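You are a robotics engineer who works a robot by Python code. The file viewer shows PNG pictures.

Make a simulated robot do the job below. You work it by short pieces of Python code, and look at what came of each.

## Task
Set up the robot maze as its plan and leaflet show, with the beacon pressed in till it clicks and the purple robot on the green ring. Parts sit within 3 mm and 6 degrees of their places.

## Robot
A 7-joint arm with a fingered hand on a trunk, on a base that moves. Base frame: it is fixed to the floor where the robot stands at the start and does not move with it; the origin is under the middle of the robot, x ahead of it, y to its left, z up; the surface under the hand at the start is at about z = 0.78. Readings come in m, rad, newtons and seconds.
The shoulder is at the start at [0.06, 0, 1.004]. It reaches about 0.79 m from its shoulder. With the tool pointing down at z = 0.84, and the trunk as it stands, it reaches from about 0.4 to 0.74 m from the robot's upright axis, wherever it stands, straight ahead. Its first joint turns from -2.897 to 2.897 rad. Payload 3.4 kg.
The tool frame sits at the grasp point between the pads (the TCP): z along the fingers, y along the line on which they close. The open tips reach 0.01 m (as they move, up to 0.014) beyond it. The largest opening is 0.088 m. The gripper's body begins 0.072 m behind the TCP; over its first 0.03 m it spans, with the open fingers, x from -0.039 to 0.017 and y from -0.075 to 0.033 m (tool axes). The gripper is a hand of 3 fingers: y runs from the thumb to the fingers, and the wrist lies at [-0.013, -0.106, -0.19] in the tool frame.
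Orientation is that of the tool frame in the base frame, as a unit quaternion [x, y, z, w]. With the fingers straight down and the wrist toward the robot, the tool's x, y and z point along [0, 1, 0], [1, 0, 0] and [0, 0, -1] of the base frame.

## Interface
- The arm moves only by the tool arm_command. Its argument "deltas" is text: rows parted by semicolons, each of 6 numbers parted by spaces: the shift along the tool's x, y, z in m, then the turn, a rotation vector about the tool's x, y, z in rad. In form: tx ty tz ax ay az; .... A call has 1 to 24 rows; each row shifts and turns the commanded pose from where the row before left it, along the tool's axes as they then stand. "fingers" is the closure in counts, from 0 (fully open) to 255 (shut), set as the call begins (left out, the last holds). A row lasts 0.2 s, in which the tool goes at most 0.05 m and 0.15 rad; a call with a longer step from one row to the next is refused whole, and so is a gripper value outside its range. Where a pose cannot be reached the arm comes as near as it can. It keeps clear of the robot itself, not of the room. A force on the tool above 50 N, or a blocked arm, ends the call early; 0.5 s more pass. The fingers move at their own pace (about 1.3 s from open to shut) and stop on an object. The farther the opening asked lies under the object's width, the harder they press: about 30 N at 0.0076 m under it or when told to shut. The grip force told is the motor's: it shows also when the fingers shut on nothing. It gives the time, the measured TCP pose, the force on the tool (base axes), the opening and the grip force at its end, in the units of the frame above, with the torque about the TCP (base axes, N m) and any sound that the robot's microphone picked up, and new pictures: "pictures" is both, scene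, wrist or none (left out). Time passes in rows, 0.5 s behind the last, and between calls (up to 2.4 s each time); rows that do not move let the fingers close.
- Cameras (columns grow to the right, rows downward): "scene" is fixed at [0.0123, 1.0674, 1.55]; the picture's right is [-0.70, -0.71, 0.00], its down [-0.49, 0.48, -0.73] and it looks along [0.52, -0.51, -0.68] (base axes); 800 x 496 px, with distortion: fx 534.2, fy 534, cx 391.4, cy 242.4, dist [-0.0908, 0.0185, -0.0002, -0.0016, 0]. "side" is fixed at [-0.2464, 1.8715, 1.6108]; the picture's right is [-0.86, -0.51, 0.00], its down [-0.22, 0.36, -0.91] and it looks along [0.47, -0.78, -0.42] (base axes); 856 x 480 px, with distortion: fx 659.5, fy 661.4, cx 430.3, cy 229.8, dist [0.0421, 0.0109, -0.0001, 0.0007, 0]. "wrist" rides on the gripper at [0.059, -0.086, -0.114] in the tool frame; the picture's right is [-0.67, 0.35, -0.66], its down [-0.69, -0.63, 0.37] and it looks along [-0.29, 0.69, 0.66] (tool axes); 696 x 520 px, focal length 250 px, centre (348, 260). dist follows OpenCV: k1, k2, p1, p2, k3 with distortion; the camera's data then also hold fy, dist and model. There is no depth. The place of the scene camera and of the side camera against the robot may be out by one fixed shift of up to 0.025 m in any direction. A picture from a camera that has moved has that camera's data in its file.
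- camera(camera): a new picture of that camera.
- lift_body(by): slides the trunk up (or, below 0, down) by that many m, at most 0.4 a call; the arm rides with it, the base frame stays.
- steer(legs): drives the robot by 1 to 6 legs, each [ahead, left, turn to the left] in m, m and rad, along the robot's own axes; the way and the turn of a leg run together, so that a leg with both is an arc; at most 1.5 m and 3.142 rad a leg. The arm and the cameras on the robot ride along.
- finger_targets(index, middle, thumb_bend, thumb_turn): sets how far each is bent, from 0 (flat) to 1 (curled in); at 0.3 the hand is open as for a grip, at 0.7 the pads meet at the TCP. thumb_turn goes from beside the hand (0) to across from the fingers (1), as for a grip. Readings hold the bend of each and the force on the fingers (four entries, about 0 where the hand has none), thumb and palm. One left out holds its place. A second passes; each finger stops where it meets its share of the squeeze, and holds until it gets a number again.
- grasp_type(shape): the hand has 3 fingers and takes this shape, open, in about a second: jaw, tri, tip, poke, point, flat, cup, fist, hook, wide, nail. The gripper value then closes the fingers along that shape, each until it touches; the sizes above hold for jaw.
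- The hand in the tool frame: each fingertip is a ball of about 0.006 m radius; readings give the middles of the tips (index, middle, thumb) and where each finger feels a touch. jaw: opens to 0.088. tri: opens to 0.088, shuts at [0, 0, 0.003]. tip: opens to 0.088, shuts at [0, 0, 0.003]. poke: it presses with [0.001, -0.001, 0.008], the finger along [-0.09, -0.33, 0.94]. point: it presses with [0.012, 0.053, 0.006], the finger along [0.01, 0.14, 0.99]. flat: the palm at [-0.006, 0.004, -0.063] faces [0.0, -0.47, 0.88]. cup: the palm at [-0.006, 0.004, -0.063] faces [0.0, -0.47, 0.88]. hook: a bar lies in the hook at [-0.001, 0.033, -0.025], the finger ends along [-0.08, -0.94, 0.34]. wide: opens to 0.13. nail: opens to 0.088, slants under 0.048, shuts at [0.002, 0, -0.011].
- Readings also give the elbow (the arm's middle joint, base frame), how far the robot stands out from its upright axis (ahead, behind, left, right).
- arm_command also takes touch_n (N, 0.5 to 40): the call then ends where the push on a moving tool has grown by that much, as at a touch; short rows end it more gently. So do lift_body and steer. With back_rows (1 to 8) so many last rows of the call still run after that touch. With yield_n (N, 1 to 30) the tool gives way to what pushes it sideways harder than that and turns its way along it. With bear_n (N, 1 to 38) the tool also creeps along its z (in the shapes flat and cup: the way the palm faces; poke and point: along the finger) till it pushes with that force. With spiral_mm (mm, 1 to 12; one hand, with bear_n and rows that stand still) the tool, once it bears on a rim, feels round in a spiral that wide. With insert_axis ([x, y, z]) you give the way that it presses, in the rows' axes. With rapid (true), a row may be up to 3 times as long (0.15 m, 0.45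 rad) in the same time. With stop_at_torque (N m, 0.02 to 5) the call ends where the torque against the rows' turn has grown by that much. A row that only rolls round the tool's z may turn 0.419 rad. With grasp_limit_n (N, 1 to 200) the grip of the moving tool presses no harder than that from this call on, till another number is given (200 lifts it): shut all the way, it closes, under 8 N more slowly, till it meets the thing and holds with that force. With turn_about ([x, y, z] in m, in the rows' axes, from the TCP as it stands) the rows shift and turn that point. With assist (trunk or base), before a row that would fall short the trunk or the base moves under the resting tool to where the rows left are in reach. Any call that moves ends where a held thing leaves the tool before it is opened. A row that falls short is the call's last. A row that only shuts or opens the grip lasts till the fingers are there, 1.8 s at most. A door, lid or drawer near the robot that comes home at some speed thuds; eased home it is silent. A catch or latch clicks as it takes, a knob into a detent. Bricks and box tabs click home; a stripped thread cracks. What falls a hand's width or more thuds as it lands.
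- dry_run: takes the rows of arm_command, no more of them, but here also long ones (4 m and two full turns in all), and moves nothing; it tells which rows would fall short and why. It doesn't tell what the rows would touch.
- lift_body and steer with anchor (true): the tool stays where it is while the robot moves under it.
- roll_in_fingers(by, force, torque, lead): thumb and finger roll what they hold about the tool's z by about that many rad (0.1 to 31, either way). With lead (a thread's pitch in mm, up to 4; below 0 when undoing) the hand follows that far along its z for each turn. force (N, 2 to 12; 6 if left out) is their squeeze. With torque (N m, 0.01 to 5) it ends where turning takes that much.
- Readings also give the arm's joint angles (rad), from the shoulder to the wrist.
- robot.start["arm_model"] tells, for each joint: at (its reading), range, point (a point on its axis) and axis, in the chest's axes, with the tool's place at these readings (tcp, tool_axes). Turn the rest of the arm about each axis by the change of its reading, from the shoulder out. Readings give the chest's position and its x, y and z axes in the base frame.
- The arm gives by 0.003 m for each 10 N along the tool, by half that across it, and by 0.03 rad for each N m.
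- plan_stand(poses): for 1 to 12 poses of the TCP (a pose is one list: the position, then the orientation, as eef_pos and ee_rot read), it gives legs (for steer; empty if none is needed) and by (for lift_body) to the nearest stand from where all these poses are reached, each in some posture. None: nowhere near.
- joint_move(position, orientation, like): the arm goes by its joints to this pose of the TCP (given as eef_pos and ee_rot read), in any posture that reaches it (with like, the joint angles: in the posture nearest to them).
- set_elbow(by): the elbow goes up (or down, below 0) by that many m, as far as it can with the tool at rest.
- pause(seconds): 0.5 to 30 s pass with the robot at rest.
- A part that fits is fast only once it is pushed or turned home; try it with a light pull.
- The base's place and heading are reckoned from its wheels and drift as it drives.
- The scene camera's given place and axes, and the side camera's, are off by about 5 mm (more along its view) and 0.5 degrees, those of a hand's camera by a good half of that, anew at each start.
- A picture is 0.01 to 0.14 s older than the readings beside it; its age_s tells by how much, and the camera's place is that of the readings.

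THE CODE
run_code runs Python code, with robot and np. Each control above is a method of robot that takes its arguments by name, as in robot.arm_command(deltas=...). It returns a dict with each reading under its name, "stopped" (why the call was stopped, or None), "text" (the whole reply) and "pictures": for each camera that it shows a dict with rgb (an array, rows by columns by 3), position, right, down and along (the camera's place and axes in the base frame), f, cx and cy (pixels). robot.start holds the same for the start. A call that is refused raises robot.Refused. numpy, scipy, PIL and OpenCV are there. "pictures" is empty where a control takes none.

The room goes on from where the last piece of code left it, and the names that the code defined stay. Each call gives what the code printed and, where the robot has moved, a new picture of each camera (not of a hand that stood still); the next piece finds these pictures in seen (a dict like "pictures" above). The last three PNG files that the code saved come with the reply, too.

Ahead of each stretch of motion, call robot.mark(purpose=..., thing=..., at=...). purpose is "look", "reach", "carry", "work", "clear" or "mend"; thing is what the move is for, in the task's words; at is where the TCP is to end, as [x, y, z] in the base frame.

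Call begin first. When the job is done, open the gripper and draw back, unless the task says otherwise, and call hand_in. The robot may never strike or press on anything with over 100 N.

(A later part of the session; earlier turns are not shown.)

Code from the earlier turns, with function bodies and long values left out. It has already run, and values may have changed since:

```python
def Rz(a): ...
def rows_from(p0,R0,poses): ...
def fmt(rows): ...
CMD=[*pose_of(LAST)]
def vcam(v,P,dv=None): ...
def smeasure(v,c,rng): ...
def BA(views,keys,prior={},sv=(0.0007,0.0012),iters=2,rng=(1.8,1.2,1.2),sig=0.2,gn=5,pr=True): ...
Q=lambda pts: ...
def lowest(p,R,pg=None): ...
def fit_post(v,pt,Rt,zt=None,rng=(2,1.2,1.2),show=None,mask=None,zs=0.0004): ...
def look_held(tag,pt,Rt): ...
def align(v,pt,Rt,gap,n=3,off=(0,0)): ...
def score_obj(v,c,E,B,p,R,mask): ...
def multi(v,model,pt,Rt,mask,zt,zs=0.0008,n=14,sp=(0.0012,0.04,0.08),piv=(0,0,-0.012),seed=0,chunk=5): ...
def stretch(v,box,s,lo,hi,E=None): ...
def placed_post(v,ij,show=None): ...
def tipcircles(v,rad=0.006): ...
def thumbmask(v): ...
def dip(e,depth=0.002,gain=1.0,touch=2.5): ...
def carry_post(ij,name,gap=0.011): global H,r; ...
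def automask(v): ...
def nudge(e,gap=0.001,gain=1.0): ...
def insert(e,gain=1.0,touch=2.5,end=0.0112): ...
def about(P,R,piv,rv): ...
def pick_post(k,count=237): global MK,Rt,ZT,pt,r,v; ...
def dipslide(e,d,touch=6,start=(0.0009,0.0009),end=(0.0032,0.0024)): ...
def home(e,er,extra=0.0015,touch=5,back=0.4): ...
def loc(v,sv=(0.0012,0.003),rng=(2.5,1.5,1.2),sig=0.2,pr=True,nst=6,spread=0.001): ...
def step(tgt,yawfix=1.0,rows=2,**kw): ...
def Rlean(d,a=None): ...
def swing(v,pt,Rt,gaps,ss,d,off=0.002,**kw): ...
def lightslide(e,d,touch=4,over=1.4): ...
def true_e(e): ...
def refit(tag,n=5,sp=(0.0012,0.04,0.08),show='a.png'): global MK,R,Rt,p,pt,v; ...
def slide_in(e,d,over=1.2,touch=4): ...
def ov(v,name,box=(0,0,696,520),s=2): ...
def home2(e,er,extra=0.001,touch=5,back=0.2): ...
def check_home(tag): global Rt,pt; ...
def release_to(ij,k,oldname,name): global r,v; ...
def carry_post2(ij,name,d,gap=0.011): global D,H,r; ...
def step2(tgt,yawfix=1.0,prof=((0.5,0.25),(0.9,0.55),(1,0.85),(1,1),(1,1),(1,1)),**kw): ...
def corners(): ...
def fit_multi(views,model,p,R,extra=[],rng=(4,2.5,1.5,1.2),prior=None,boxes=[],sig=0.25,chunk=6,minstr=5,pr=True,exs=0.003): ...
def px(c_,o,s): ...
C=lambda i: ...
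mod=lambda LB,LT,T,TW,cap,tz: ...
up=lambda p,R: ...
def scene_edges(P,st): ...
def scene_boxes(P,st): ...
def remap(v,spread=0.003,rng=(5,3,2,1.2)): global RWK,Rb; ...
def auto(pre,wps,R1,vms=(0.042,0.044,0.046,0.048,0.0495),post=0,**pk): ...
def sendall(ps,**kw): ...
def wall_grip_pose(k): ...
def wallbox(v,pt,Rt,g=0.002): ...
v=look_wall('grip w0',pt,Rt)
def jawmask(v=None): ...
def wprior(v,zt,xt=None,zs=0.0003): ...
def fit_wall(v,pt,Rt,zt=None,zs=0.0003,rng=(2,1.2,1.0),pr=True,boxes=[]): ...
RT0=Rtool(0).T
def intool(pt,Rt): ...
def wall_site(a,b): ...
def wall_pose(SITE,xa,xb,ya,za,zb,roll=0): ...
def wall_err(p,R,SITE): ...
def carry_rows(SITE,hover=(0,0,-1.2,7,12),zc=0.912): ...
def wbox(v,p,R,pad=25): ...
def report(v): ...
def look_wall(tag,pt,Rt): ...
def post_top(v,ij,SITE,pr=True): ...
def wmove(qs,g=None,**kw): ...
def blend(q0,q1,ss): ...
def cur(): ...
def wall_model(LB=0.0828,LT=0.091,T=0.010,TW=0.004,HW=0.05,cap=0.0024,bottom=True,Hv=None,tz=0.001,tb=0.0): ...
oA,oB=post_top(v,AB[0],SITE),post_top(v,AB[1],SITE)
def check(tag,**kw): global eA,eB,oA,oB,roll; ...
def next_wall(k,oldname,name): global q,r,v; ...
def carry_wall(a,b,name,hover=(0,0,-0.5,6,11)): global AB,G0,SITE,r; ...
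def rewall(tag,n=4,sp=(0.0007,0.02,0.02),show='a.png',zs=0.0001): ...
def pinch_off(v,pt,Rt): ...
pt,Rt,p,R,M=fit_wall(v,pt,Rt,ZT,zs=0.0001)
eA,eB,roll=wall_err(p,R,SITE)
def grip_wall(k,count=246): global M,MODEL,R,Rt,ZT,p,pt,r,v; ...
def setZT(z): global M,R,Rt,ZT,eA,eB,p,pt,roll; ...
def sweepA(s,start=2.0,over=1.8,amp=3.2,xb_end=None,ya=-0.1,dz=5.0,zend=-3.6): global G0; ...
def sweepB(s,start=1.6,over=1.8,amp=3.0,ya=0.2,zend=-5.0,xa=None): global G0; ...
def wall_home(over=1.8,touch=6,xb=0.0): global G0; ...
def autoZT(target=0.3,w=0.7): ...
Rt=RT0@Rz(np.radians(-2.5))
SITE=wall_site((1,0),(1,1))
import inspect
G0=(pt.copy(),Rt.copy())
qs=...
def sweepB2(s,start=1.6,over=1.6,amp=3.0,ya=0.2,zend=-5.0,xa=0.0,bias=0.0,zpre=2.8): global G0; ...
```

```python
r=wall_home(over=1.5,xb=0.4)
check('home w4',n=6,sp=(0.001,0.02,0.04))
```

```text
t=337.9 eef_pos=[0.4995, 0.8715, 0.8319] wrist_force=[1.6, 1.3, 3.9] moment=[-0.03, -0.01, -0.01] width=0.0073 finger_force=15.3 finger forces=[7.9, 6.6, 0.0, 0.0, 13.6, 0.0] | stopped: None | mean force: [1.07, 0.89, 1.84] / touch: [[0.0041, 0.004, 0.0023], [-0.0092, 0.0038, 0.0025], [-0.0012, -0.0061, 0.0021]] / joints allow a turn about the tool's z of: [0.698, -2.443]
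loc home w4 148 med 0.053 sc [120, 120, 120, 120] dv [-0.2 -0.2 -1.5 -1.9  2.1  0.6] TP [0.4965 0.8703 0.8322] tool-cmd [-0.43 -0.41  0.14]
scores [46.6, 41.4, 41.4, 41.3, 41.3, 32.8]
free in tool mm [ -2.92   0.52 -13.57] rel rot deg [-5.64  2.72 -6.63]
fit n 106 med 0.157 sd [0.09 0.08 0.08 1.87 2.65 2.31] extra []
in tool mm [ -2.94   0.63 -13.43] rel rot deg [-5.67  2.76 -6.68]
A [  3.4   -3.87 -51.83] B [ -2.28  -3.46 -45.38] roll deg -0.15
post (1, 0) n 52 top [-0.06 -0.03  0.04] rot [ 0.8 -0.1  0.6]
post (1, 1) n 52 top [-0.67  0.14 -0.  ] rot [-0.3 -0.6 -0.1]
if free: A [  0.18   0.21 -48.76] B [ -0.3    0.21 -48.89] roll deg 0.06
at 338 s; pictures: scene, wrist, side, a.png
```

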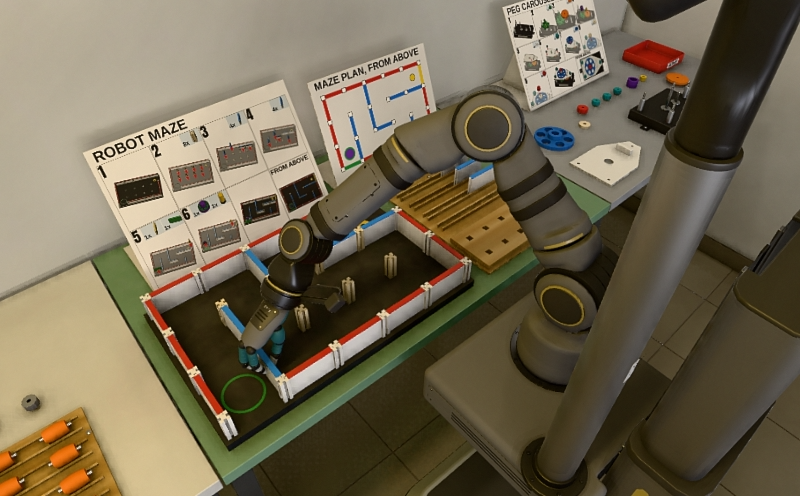

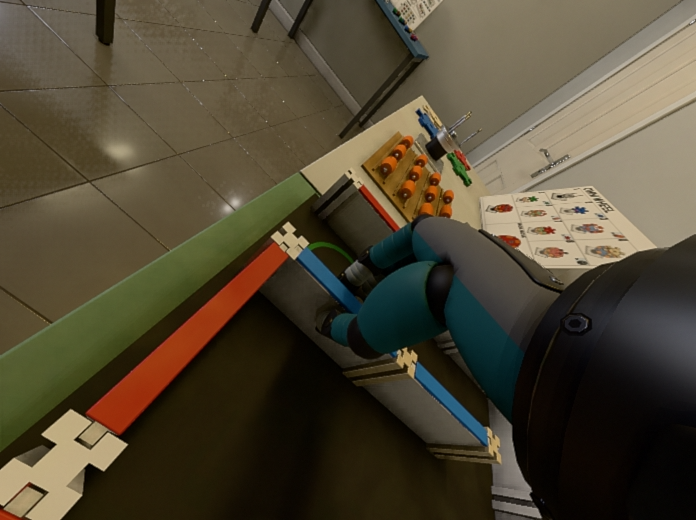

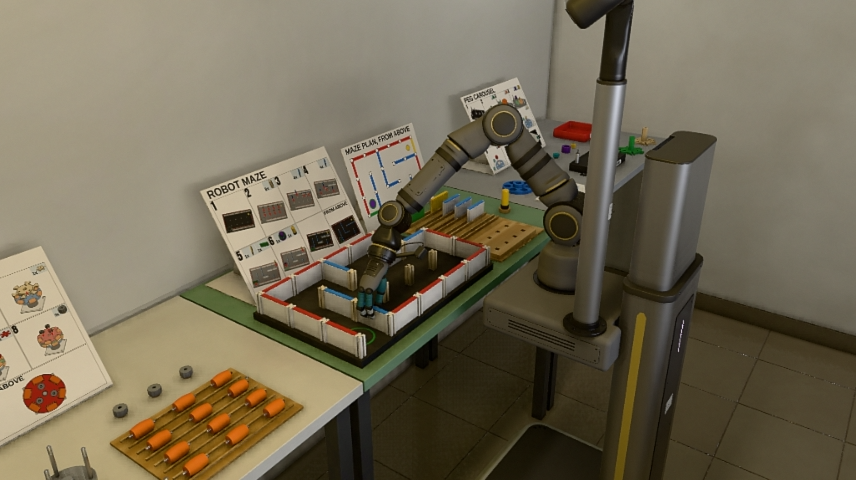

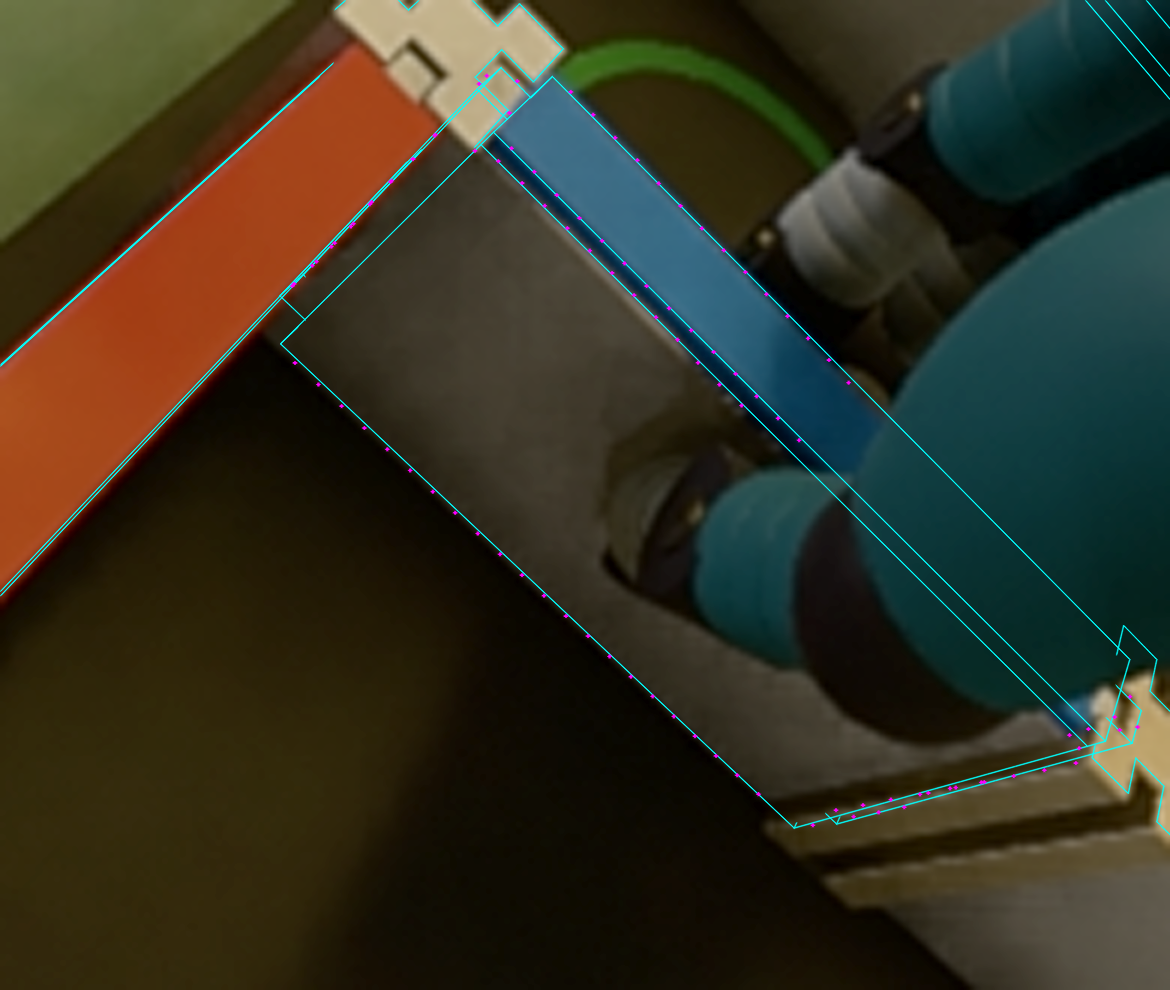

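```python
next_wall(5,'blue wall (1,0)-(1,1)','blue wall (2,1)-(2,2)')
```

```text
24
t=345.1 eef_pos=[0.5893, 0.2099, 0.8212] wrist_force=[-0.3, 0.5, -1.1] moment=[0.0, -0.03, 0.01] width=0.0283 finger_force=0.0 finger forces=[0.0, 0.1, 0.0, 0.0, 0.0, 0.1] | stopped: None | joints allow a turn about the tool's z of: [2.618, -1.222]
loc at w5 192 med 0.141 sc [91, 91, 91, 91] dv [-0.1  1.2 -0.8  2.8  0.3  0. ] TP [0.5875 0.2083 0.8208] tool-cmd [ 1.72  0.33 -2.83]
wall in tool [ -3.0516  -2.6018 -13.3261] [-0.0796 -0.0709  0.3055] [0.806, 0.656, 0.089, 1.634, 0.833, 0.51, -1.429]
at 345 s; pictures: scene, wrist, side
```

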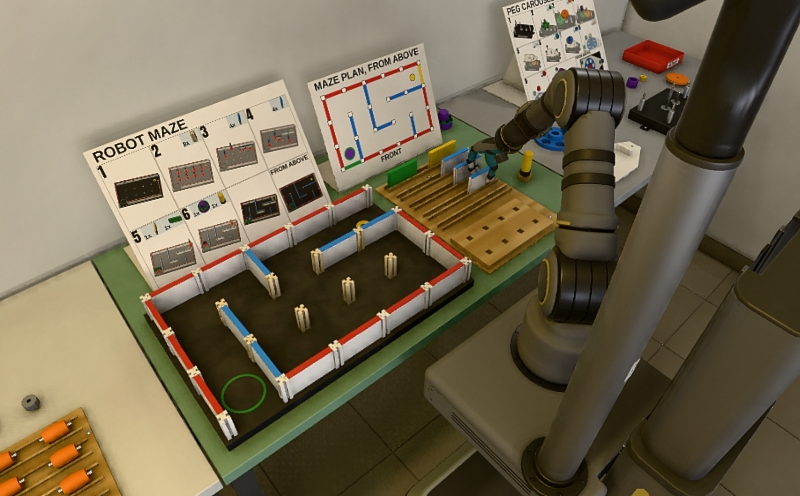

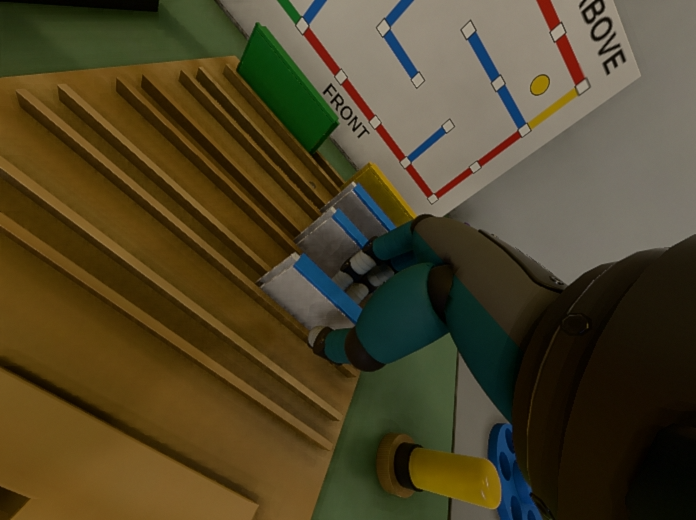

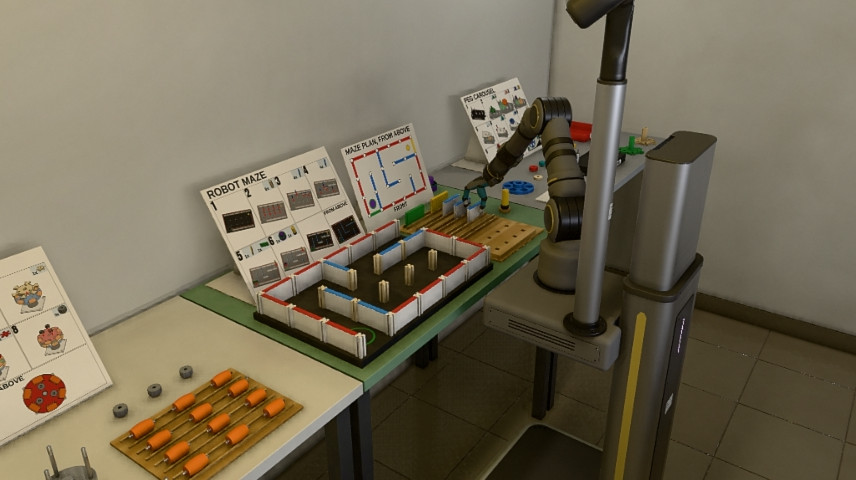

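```python
grip_wall(5,245)
Rt=RT0@Rz(np.radians(-2.5)); pt[1]=-0.0003
SITE=wall_site((2,1),(2,2)); ps=carry_rows(SITE,(0,0,-1.0,6,11)); print(len(ps))
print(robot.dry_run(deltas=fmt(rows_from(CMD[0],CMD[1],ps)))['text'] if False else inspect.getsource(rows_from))
```

```text
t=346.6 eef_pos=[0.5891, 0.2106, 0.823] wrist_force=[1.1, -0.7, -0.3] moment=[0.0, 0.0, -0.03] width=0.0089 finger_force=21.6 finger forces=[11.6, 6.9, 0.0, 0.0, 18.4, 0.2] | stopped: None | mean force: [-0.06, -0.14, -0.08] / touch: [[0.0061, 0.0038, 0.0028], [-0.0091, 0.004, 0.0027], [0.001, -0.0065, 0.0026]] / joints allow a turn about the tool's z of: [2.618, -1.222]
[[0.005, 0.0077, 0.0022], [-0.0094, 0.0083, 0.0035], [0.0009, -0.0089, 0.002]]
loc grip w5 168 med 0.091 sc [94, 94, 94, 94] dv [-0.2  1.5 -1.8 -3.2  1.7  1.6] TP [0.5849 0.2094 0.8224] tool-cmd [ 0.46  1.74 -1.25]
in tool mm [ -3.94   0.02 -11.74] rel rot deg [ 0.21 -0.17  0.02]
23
at 347 s; pictures: scene, wrist, side
```

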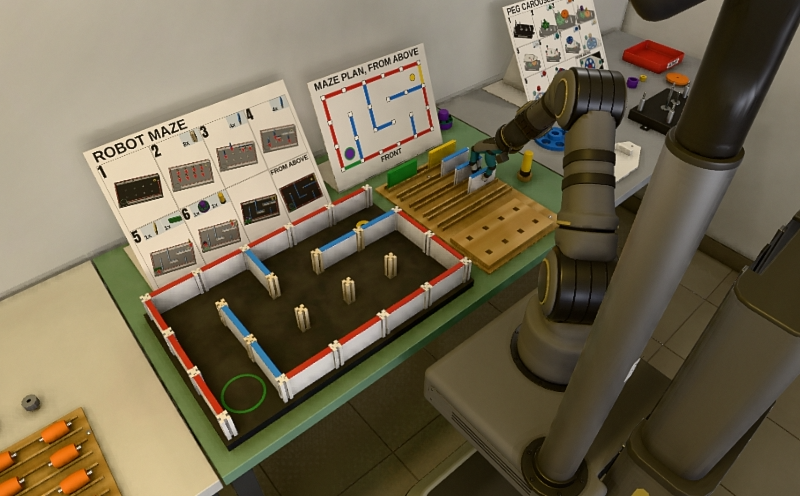

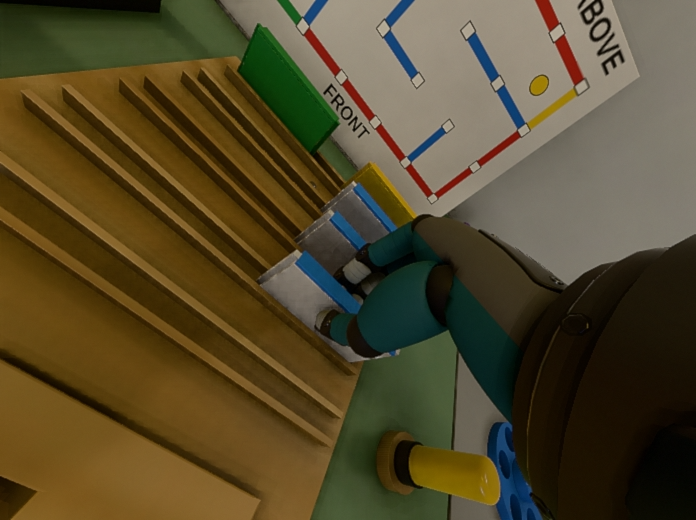

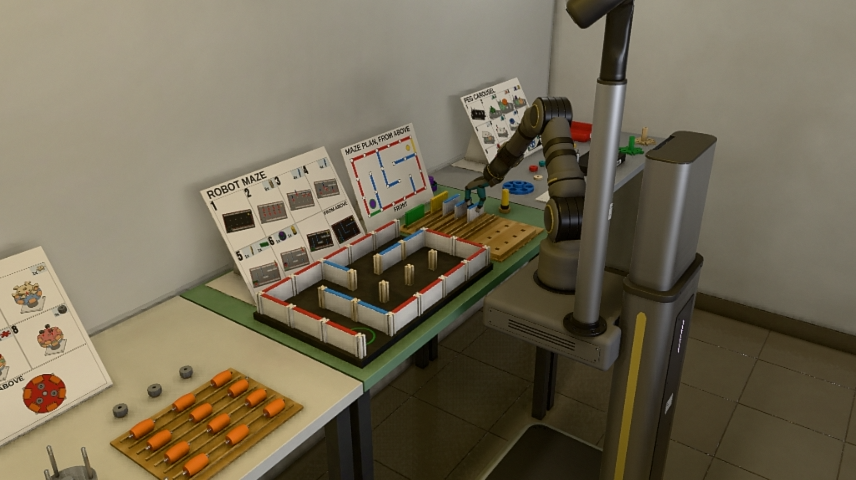

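```python
def dry(ps):
    t=robot.dry_run(deltas=fmt(rows_from(CMD[0],CMD[1],ps[:24])))['text']; print(t); return t
t=dry(ps)
if 'short' not in t or 'no row' in t.lower() or 'all' in t.lower()[:40]:
    carry_wall((2,1),(2,2),'blue wall (2,1)-(2,2)',hover=(0,0,-1.0,6,11)); autoZT()
```

```text
every row is in reach
fingertips at the last pose, as now bent (base frame): [[0.582, 0.769, 0.889], [0.597, 0.77, 0.888], [0.586, 0.753, 0.889]]
23
t=351.8 eef_pos=[0.588, 0.7619, 0.8913] wrist_force=[0.5, -0.3, -0.1] moment=[0.01, -0.03, 0.0] width=0.0075 finger_force=15.3 finger forces=[6.8, 6.2, 0.0, 0.0, 13.2, 0.0] | stopped: None | touch: [[0.0054, 0.0035, 0.002], [-0.0082, 0.0043, 0.003], [0.0, -0.0049, 0.0021]] / joints allow a turn about the tool's z of: [0.873, -1.745]
[[0.0046, 0.0079, 0.0035], [-0.0086, 0.0072, 0.0035], [-0.0006, -0.0107, 0.0013]] [0.058, 0.508, 0.552, 1.702, 0.478, 0.775, -1.546]
loc hover blue wall (2,1)-(2,2) 235 med 0.076 sc [162, 162, 162, 162] dv [-1.6 -2.  -0.3 -0.3  2.1  0.1] TP [0.5853 0.76   0.8912] tool-cmd [-0.2  -0.5   0.28]
scores [65.5, 65.5, 65.5, 65.5, 65.5, 65.3]
free in tool mm [ -3.93  -0.29 -12.17] rel rot deg [ 0.69  1.28 -3.04]
fit n 117 med 0.128 sd [0.05 0.07 0.09 1.29 1.89 1.27] extra []
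in tool mm [ -3.86  -0.71 -12.78] rel rot deg [ 0.98  1.12 -2.77]
A [-3.31  0.55  8.39] B [-3.84  0.6  11.45] roll deg 1.00
post (2, 1) n 60 top [0.35 0.19 0.  ] rot [ 0.2  0.6 -0.1]
post (2, 2) n 48 top [ 0.08  0.45 -0.  ] rot [-0.2 -0.2  0.9]
if free: A [-2.16 -0.35  7.73] B [-2.25 -0.23 12.29] roll deg -0.14
A [-4.2   0.94  9.64] B [-3.94  0.98 12.24] roll deg 0.80
ZT -12.83 -> -13.94 pinch -0.68 -> -0.03
at 352 s; pictures: scene, wrist, side, a.png
```

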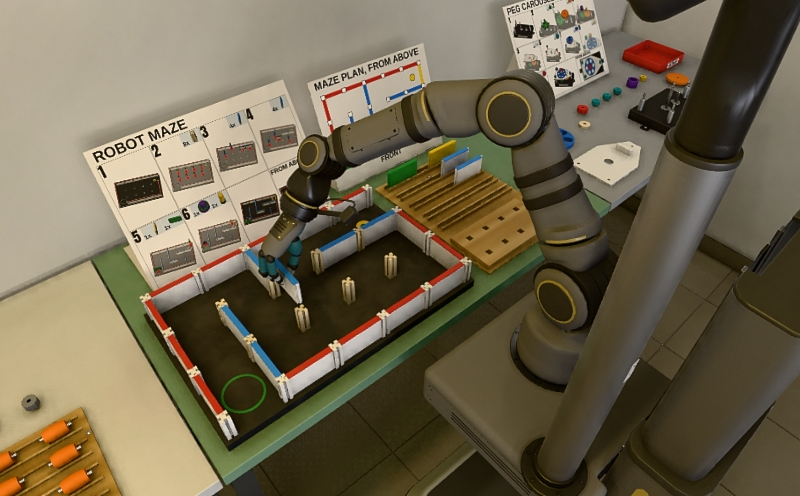

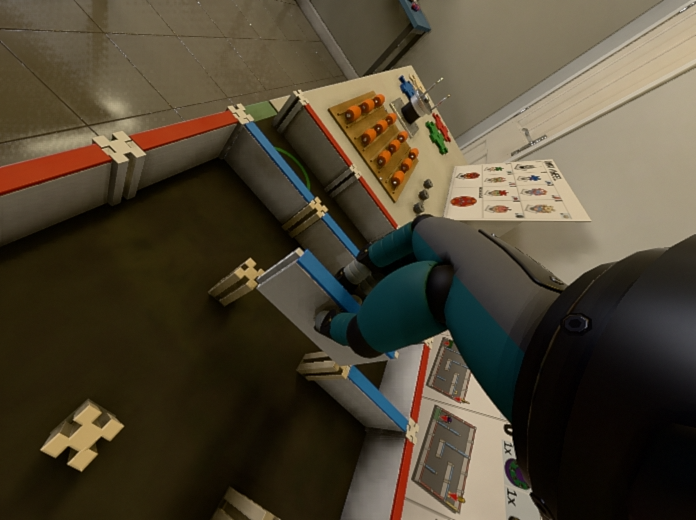

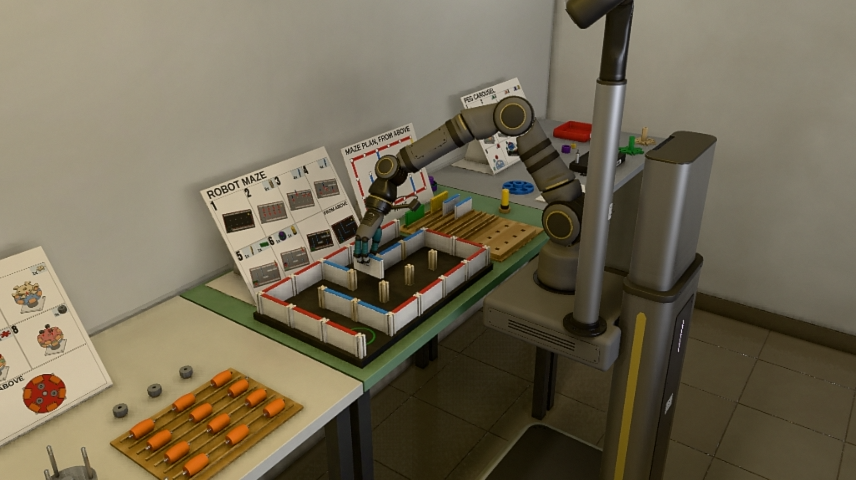

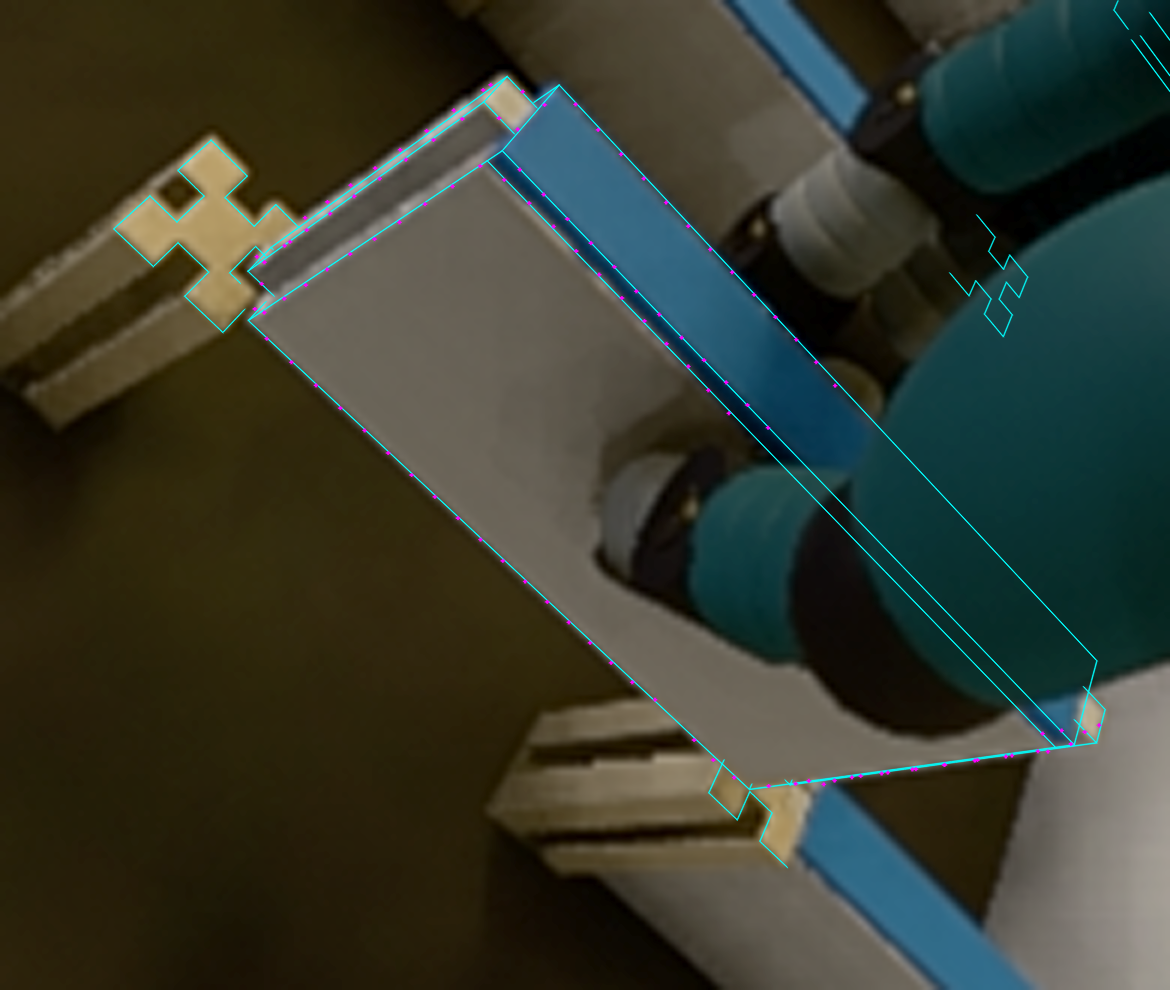

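```python
setZT(-0.0134)
robot.mark(purpose='work',thing='blue wall (2,1)-(2,2)',at=(SITE[0]-[0,0,0.012]).tolist())
r=sweepA(+1,start=2.0,amp=3.0,over=1.5,ya=-0.7,dz=6.0,xb_end=-0.8)
check('A w5',n=6,sp=(0.001,0.02,0.04))
```

```text
A [-3.76  0.81  9.09] B [-3.89  0.85 11.76] roll deg 0.88
t=354.4 eef_pos=[0.589, 0.7657, 0.8808] wrist_force=[0.4, 0.9, -0.4] moment=[0.03, 0.01, 0.03] width=0.0075 finger_force=15.8 finger forces=[7.0, 6.1, 0.1, 0.0, 13.3, 0.1] | stopped: None | mean force: [0.06, 0.01, -0.6] / touch: [[0.0056, 0.0028, 0.0025], [-0.0082, 0.0032, 0.0026], [0.001, -0.0062, 0.0013]] / joints allow a turn about the tool's z of: [0.873, -2.269]
loc A w5 240 med 0.078 sc [170, 170, 170, 121] dv [-1.6 -1.5 -0.4  0.3  0.1  0.3] TP [0.5857 0.7644 0.8805] tool-cmd [-0.24  0.42  0.77]
scores [65.0, 65.0, 65.0, 60.9, 60.0, 60.0]
free in tool mm [ -3.81  -0.25 -12.23] rel rot deg [ 0.64  1.41 -3.26]
fit n 120 med 0.154 sd [0.05 0.07 0.09 1.35 1.95 1.35] extra []
in tool mm [ -3.71  -1.02 -13.29] rel rot deg [ 1.16  1.13 -2.78]
A [ 1.29 -0.71 -3.36] B [-0.12 -0.46  3.18] roll deg 0.78
post (2, 1) n 67 top [ 0.98  0.12 -0.01] rot [0.2 1.  0. ]
post (2, 2) n 55 top [ 0.26  0.33 -0.03] rot [-0.1  0.1  0.3]
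if free: A [ 1.16 -0.76 -3.29] B [ 0.16 -0.53  3.14] roll deg 0.64
at 354 s; pictures: scene, wrist, side, a.png
```

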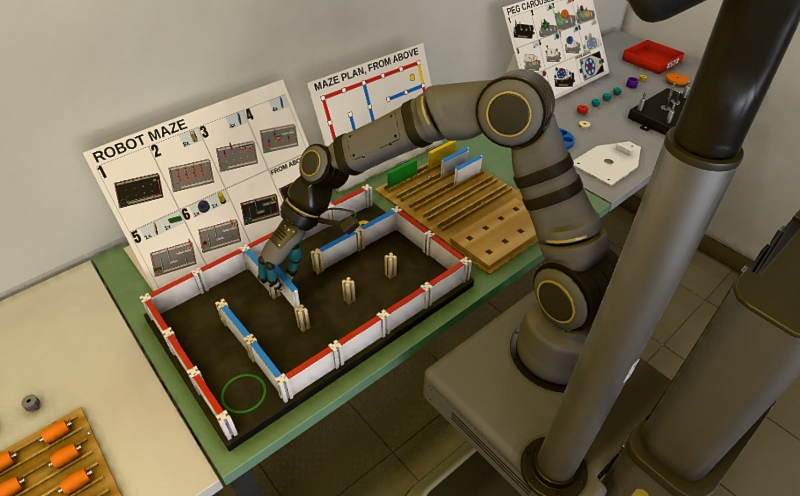

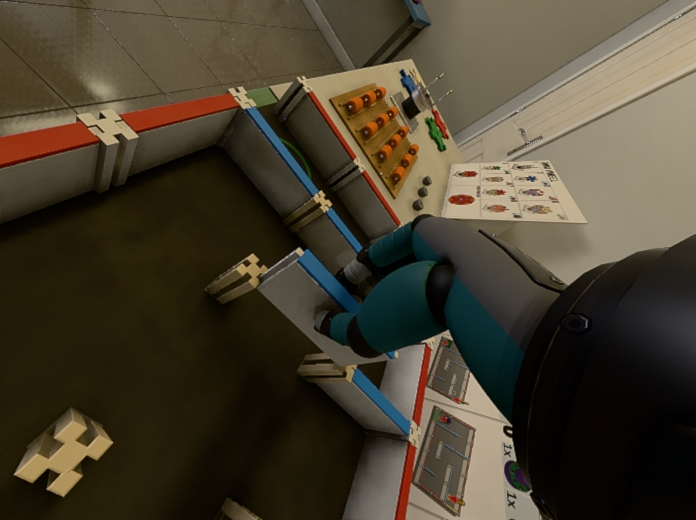

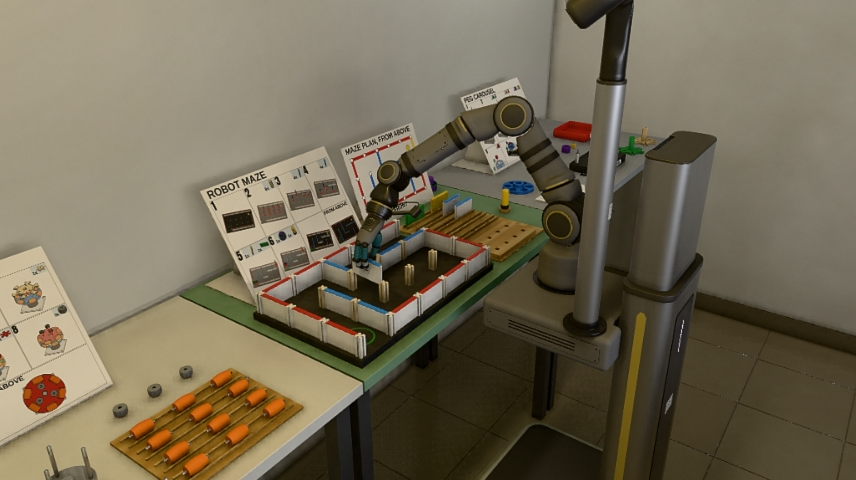

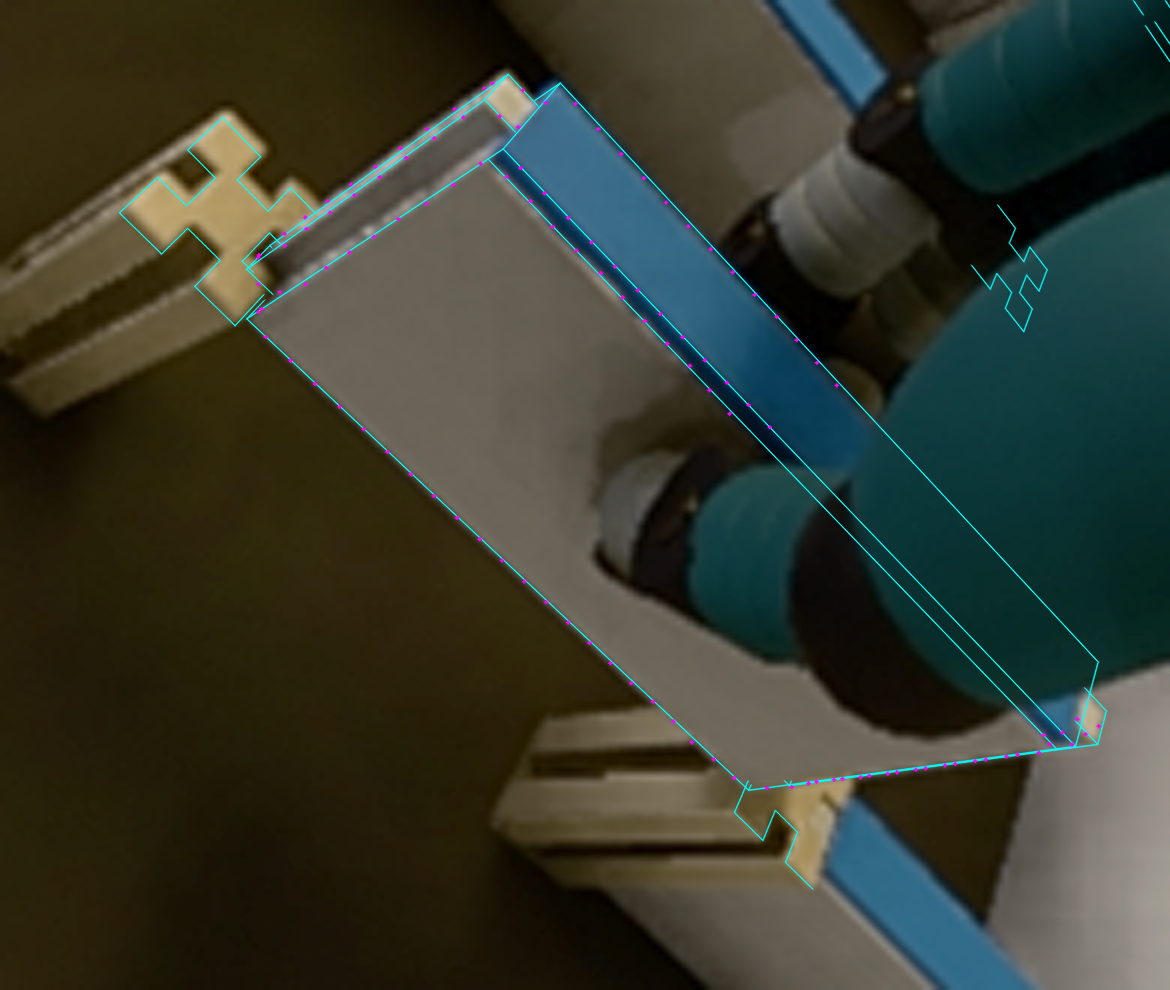

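```python
r=sweepB2(+1,start=1.4,amp=2.6,ya=0.4,xa=0.6,bias=0.1)
check('B w5',n=6,sp=(0.001,0.02,0.04))
```

```text
t=357.0 eef_pos=[0.5876, 0.7665, 0.8734] wrist_force=[0.2, -0.5, -0.2] moment=[0.0, 0.03, 0.0] width=0.0074 finger_force=15.0 finger forces=[7.8, 5.6, 0.0, 0.0, 13.1, 0.0] | stopped: None | mean force: [0.39, -0.04, -0.48] / touch: [[0.0056, 0.0052, 0.0016], [-0.0074, 0.0038, 0.0025], [0.0006, -0.0056, 0.0025]] / joints allow a turn about the tool's z of: [0.873, -2.094]
loc B w5 237 med 0.058 sc [186, 186, 186, 186] dv [-1.1 -0.7 -0.3 -2.7  1.6 -1.5] TP [0.5847 0.7645 0.8731] tool-cmd [-1.31  0.96  0.13]
scores [61.3, 61.0, 61.0, 60.3, 60.3, 60.3]
free in tool mm [ -3.56  -0.35 -12.28] rel rot deg [ 0.79  1.34 -4.54]
fit n 119 med 0.161 sd [0.06 0.08 0.09 1.34 2.1  1.44] extra []
in tool mm [ -3.42  -1.12 -13.31] rel rot deg [ 1.32  1.04 -4.1 ]
A [ 2.15  1.8  -9.45] B [-0.01  1.89 -5.88] roll deg 0.01
post (2, 1) n 75 top [2.22 1.76 0.04] rot [-1.6  2.8 -0.6]
post (2, 2) n 53 top [0.12 0.48 0.01] rot [-0.2 -0.2 -0.4]
if free: A [ 1.14  1.37 -9.59] B [ 1.05  1.45 -5.73] roll deg 0.11
at 357 s; pictures: scene, wrist, side, a.png
```

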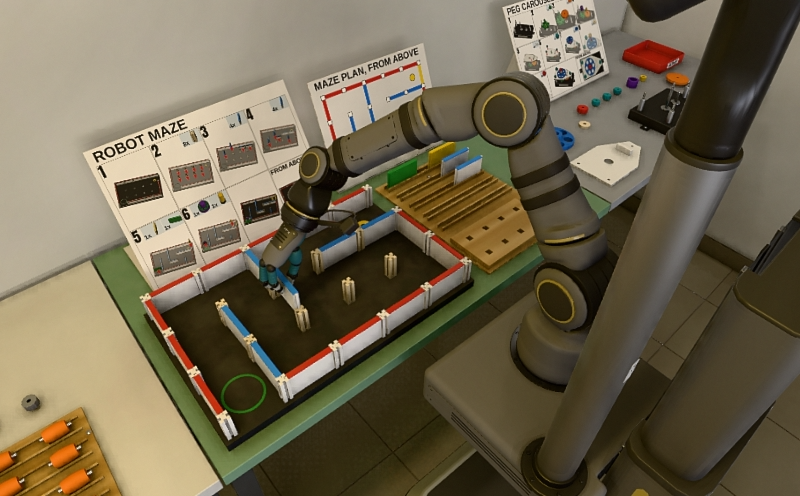

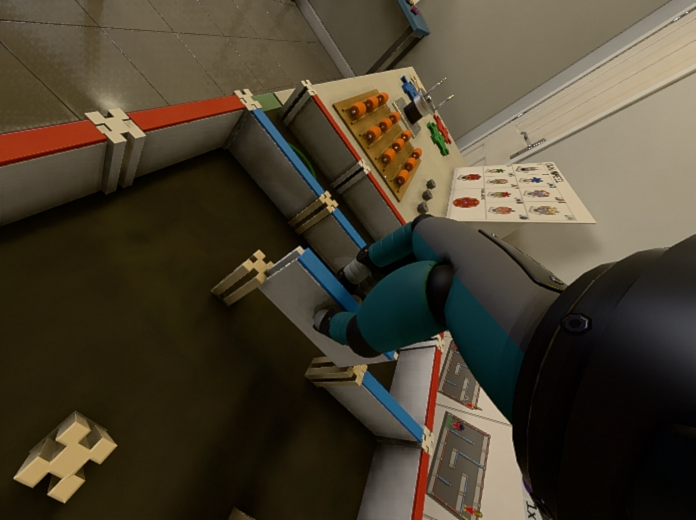

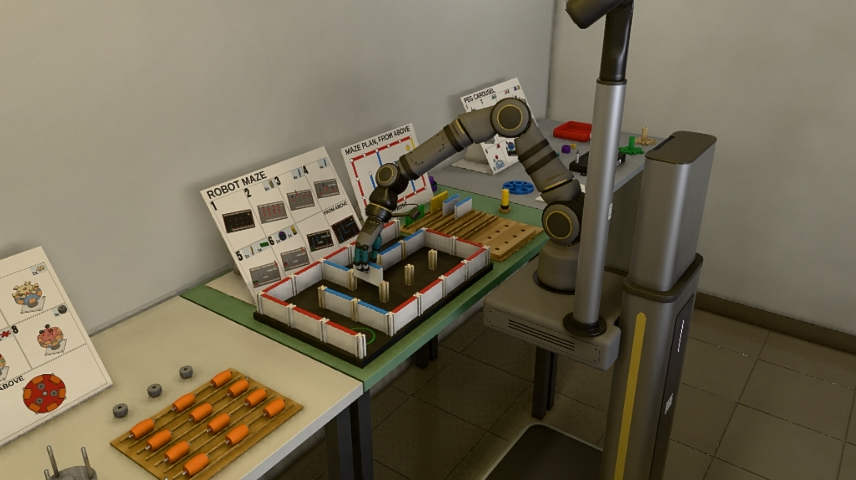

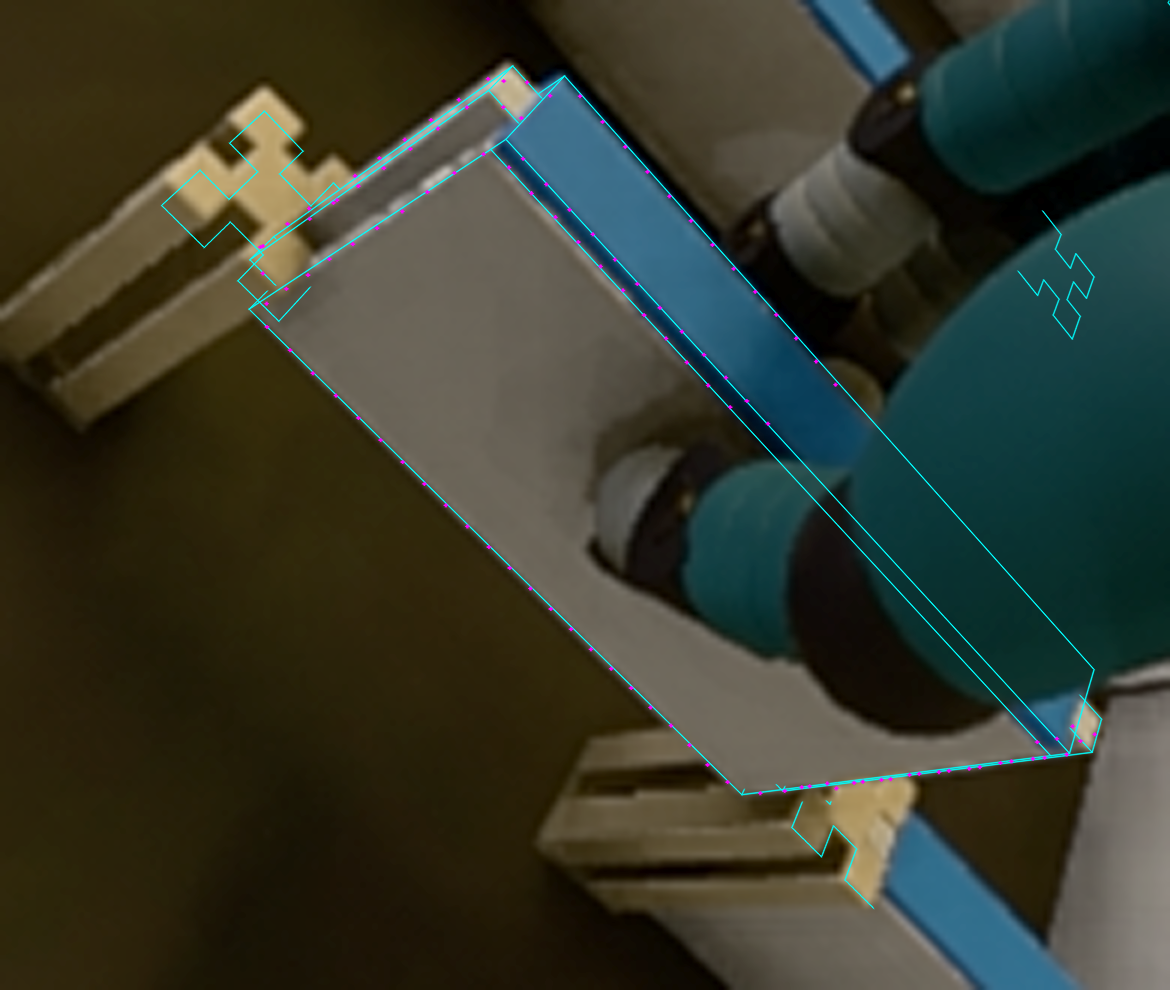

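```python
r=wall_home(over=1.5,xb=0.0)
check('home w5',n=6,sp=(0.001,0.02,0.04))
```

```text
t=359.8 eef_pos=[0.5924, 0.7655, 0.8335] wrist_force=[-2.6, -0.2, 4.9] moment=[0.03, 0.01, -0.01] width=0.0075 finger_force=16.3 finger forces=[7.7, 5.6, 0.0, 0.0, 14.1, 0.0] | stopped: None | mean force: [-0.78, -0.45, 3.11] / touch: [[0.0042, 0.0041, 0.0021], [-0.008, 0.0032, 0.0039], [0.0008, -0.0061, 0.0012]] / joints allow a turn about the tool's z of: [1.047, -2.094]
loc home w5 258 med 0.104 sc [158, 158, 158, 140] dv [-1.9 -0.4 -0.1 -1.9 -1.1  0.9] TP [0.5889 0.7638 0.8329] tool-cmd [-0.37  1.64  1.67]
scores [59.9, 59.9, 58.7, 57.7, 56.6, 30.7]
free in tool mm [ -1.19  -1.91 -15.1 ] rel rot deg [ 0.91  0.63 -4.75]
fit n 105 med 0.173 sd [0.09 0.09 0.09 1.6  2.94 2.05] extra []
in tool mm [ -0.94  -0.45 -13.43] rel rot deg [-0.65  1.35 -5.74]
A [  2.45  -0.11 -49.35] B [ -0.28  -0.02 -46.35] roll deg 0.17
post (2, 1) n 98 top [1.01 0.36 0.11] rot [0.2 0.9 1.2]
post (2, 2) n 60 top [ 0.17 -0.56  0.06] rot [ 0.3  0.2 -0.7]
if free: A [  0.86  -0.94 -47.91] B [  0.75  -0.94 -48.01] roll deg -0.08
at 360 s; pictures: scene, wrist, side, a.png
```

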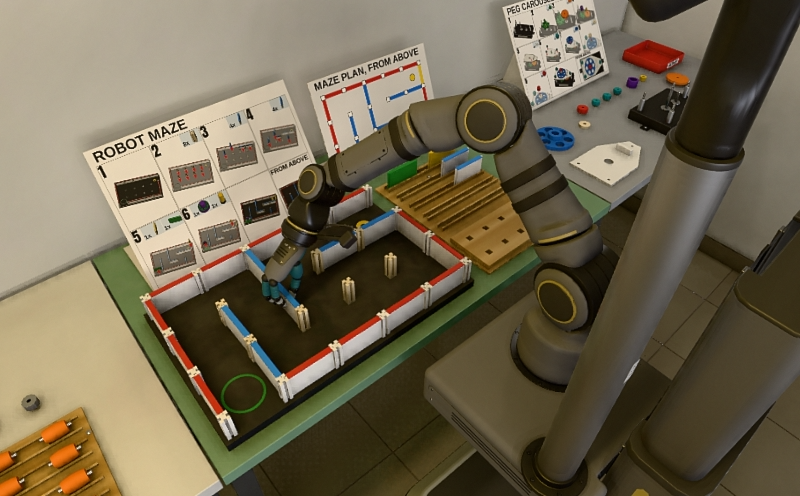

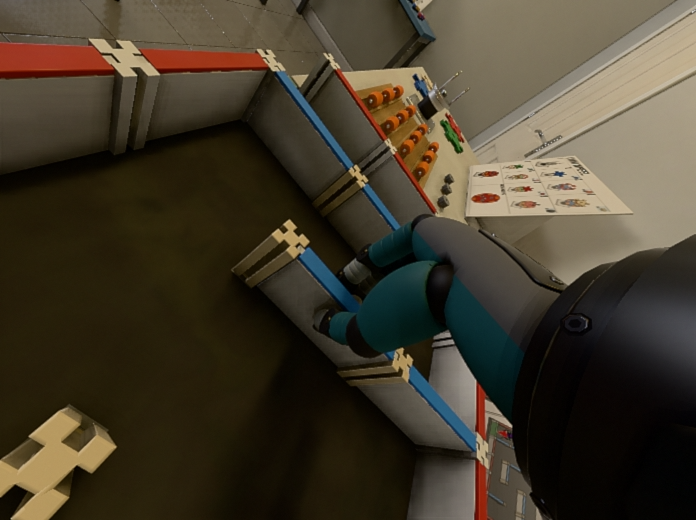

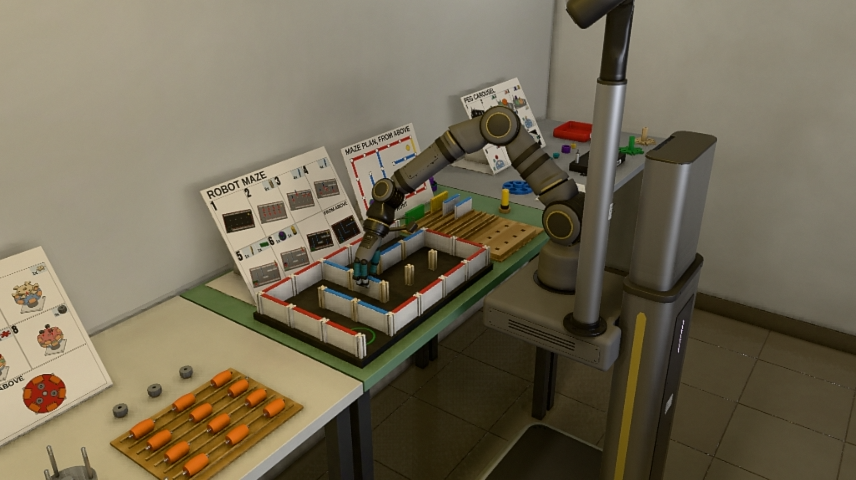

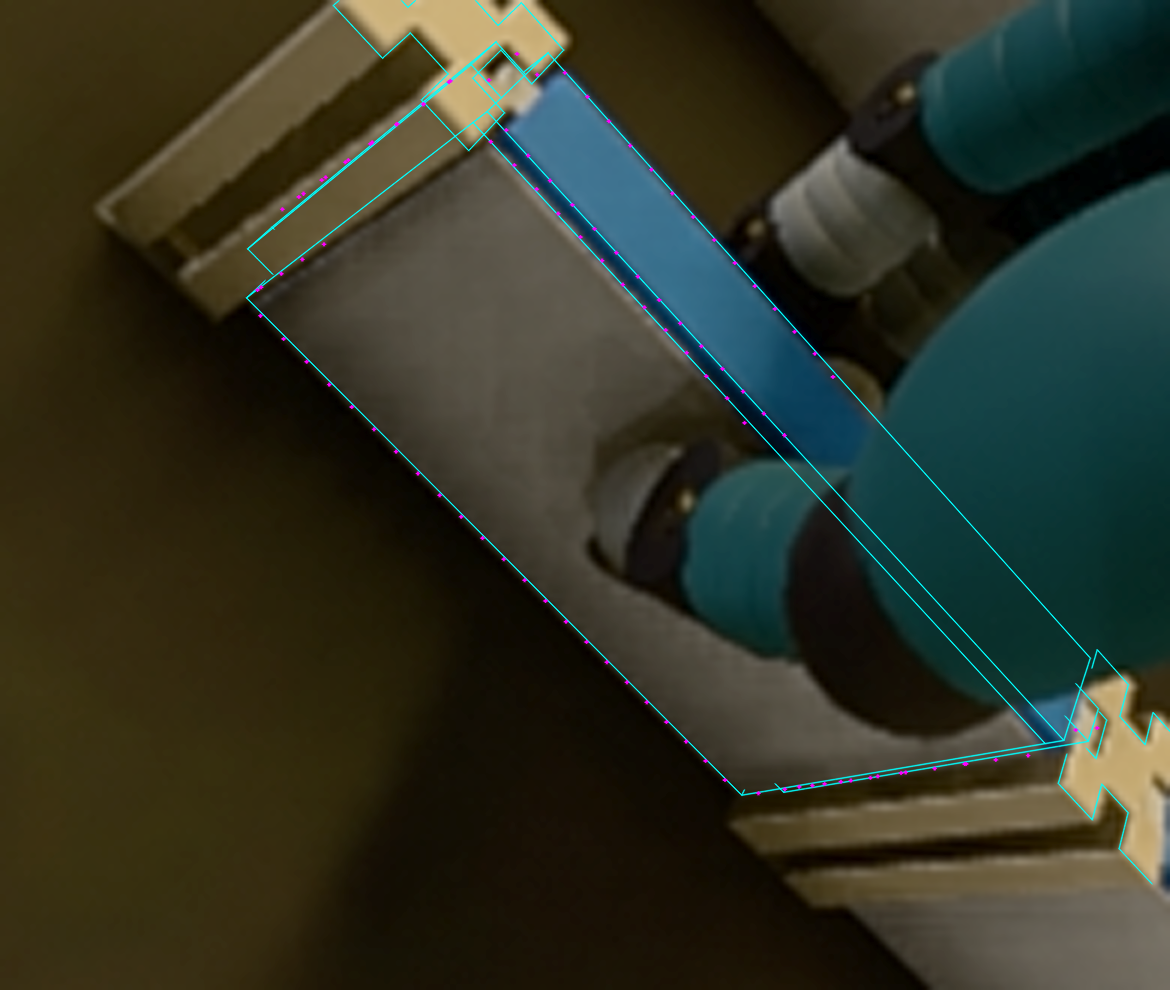

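```python
next_wall(6,'blue wall (2,1)-(2,2)','blue wall (2,1)-(3,1)')
```

```text
23
t=366.3 eef_pos=[0.6329, 0.2048, 0.8214] wrist_force=[-1.0, 0.2, 0.3] moment=[-0.02, -0.02, -0.02] width=0.0275 finger_force=0.1 finger forces=[0.1, 0.0, 0.0, 0.1, 0.1, 0.1] | stopped: None | joints allow a turn about the tool's z of: [2.269, -0.873]
loc at w6 168 med 0.131 sc [82, 82, 82, 82] dv [-0.4  1.3 -1.8  2.3 -0.7  0.2] TP [0.6311 0.2037 0.8227] tool-cmd [ 0.49 -0.59 -0.9 ]
wall in tool [ -2.0037  -1.4263 -11.4086] [ 0.1179 -0.1441  0.0405] [0.738, 0.766, 0.089, 1.435, 0.705, 0.534, -1.237]
at 366 s; pictures: scene, wrist, side
```

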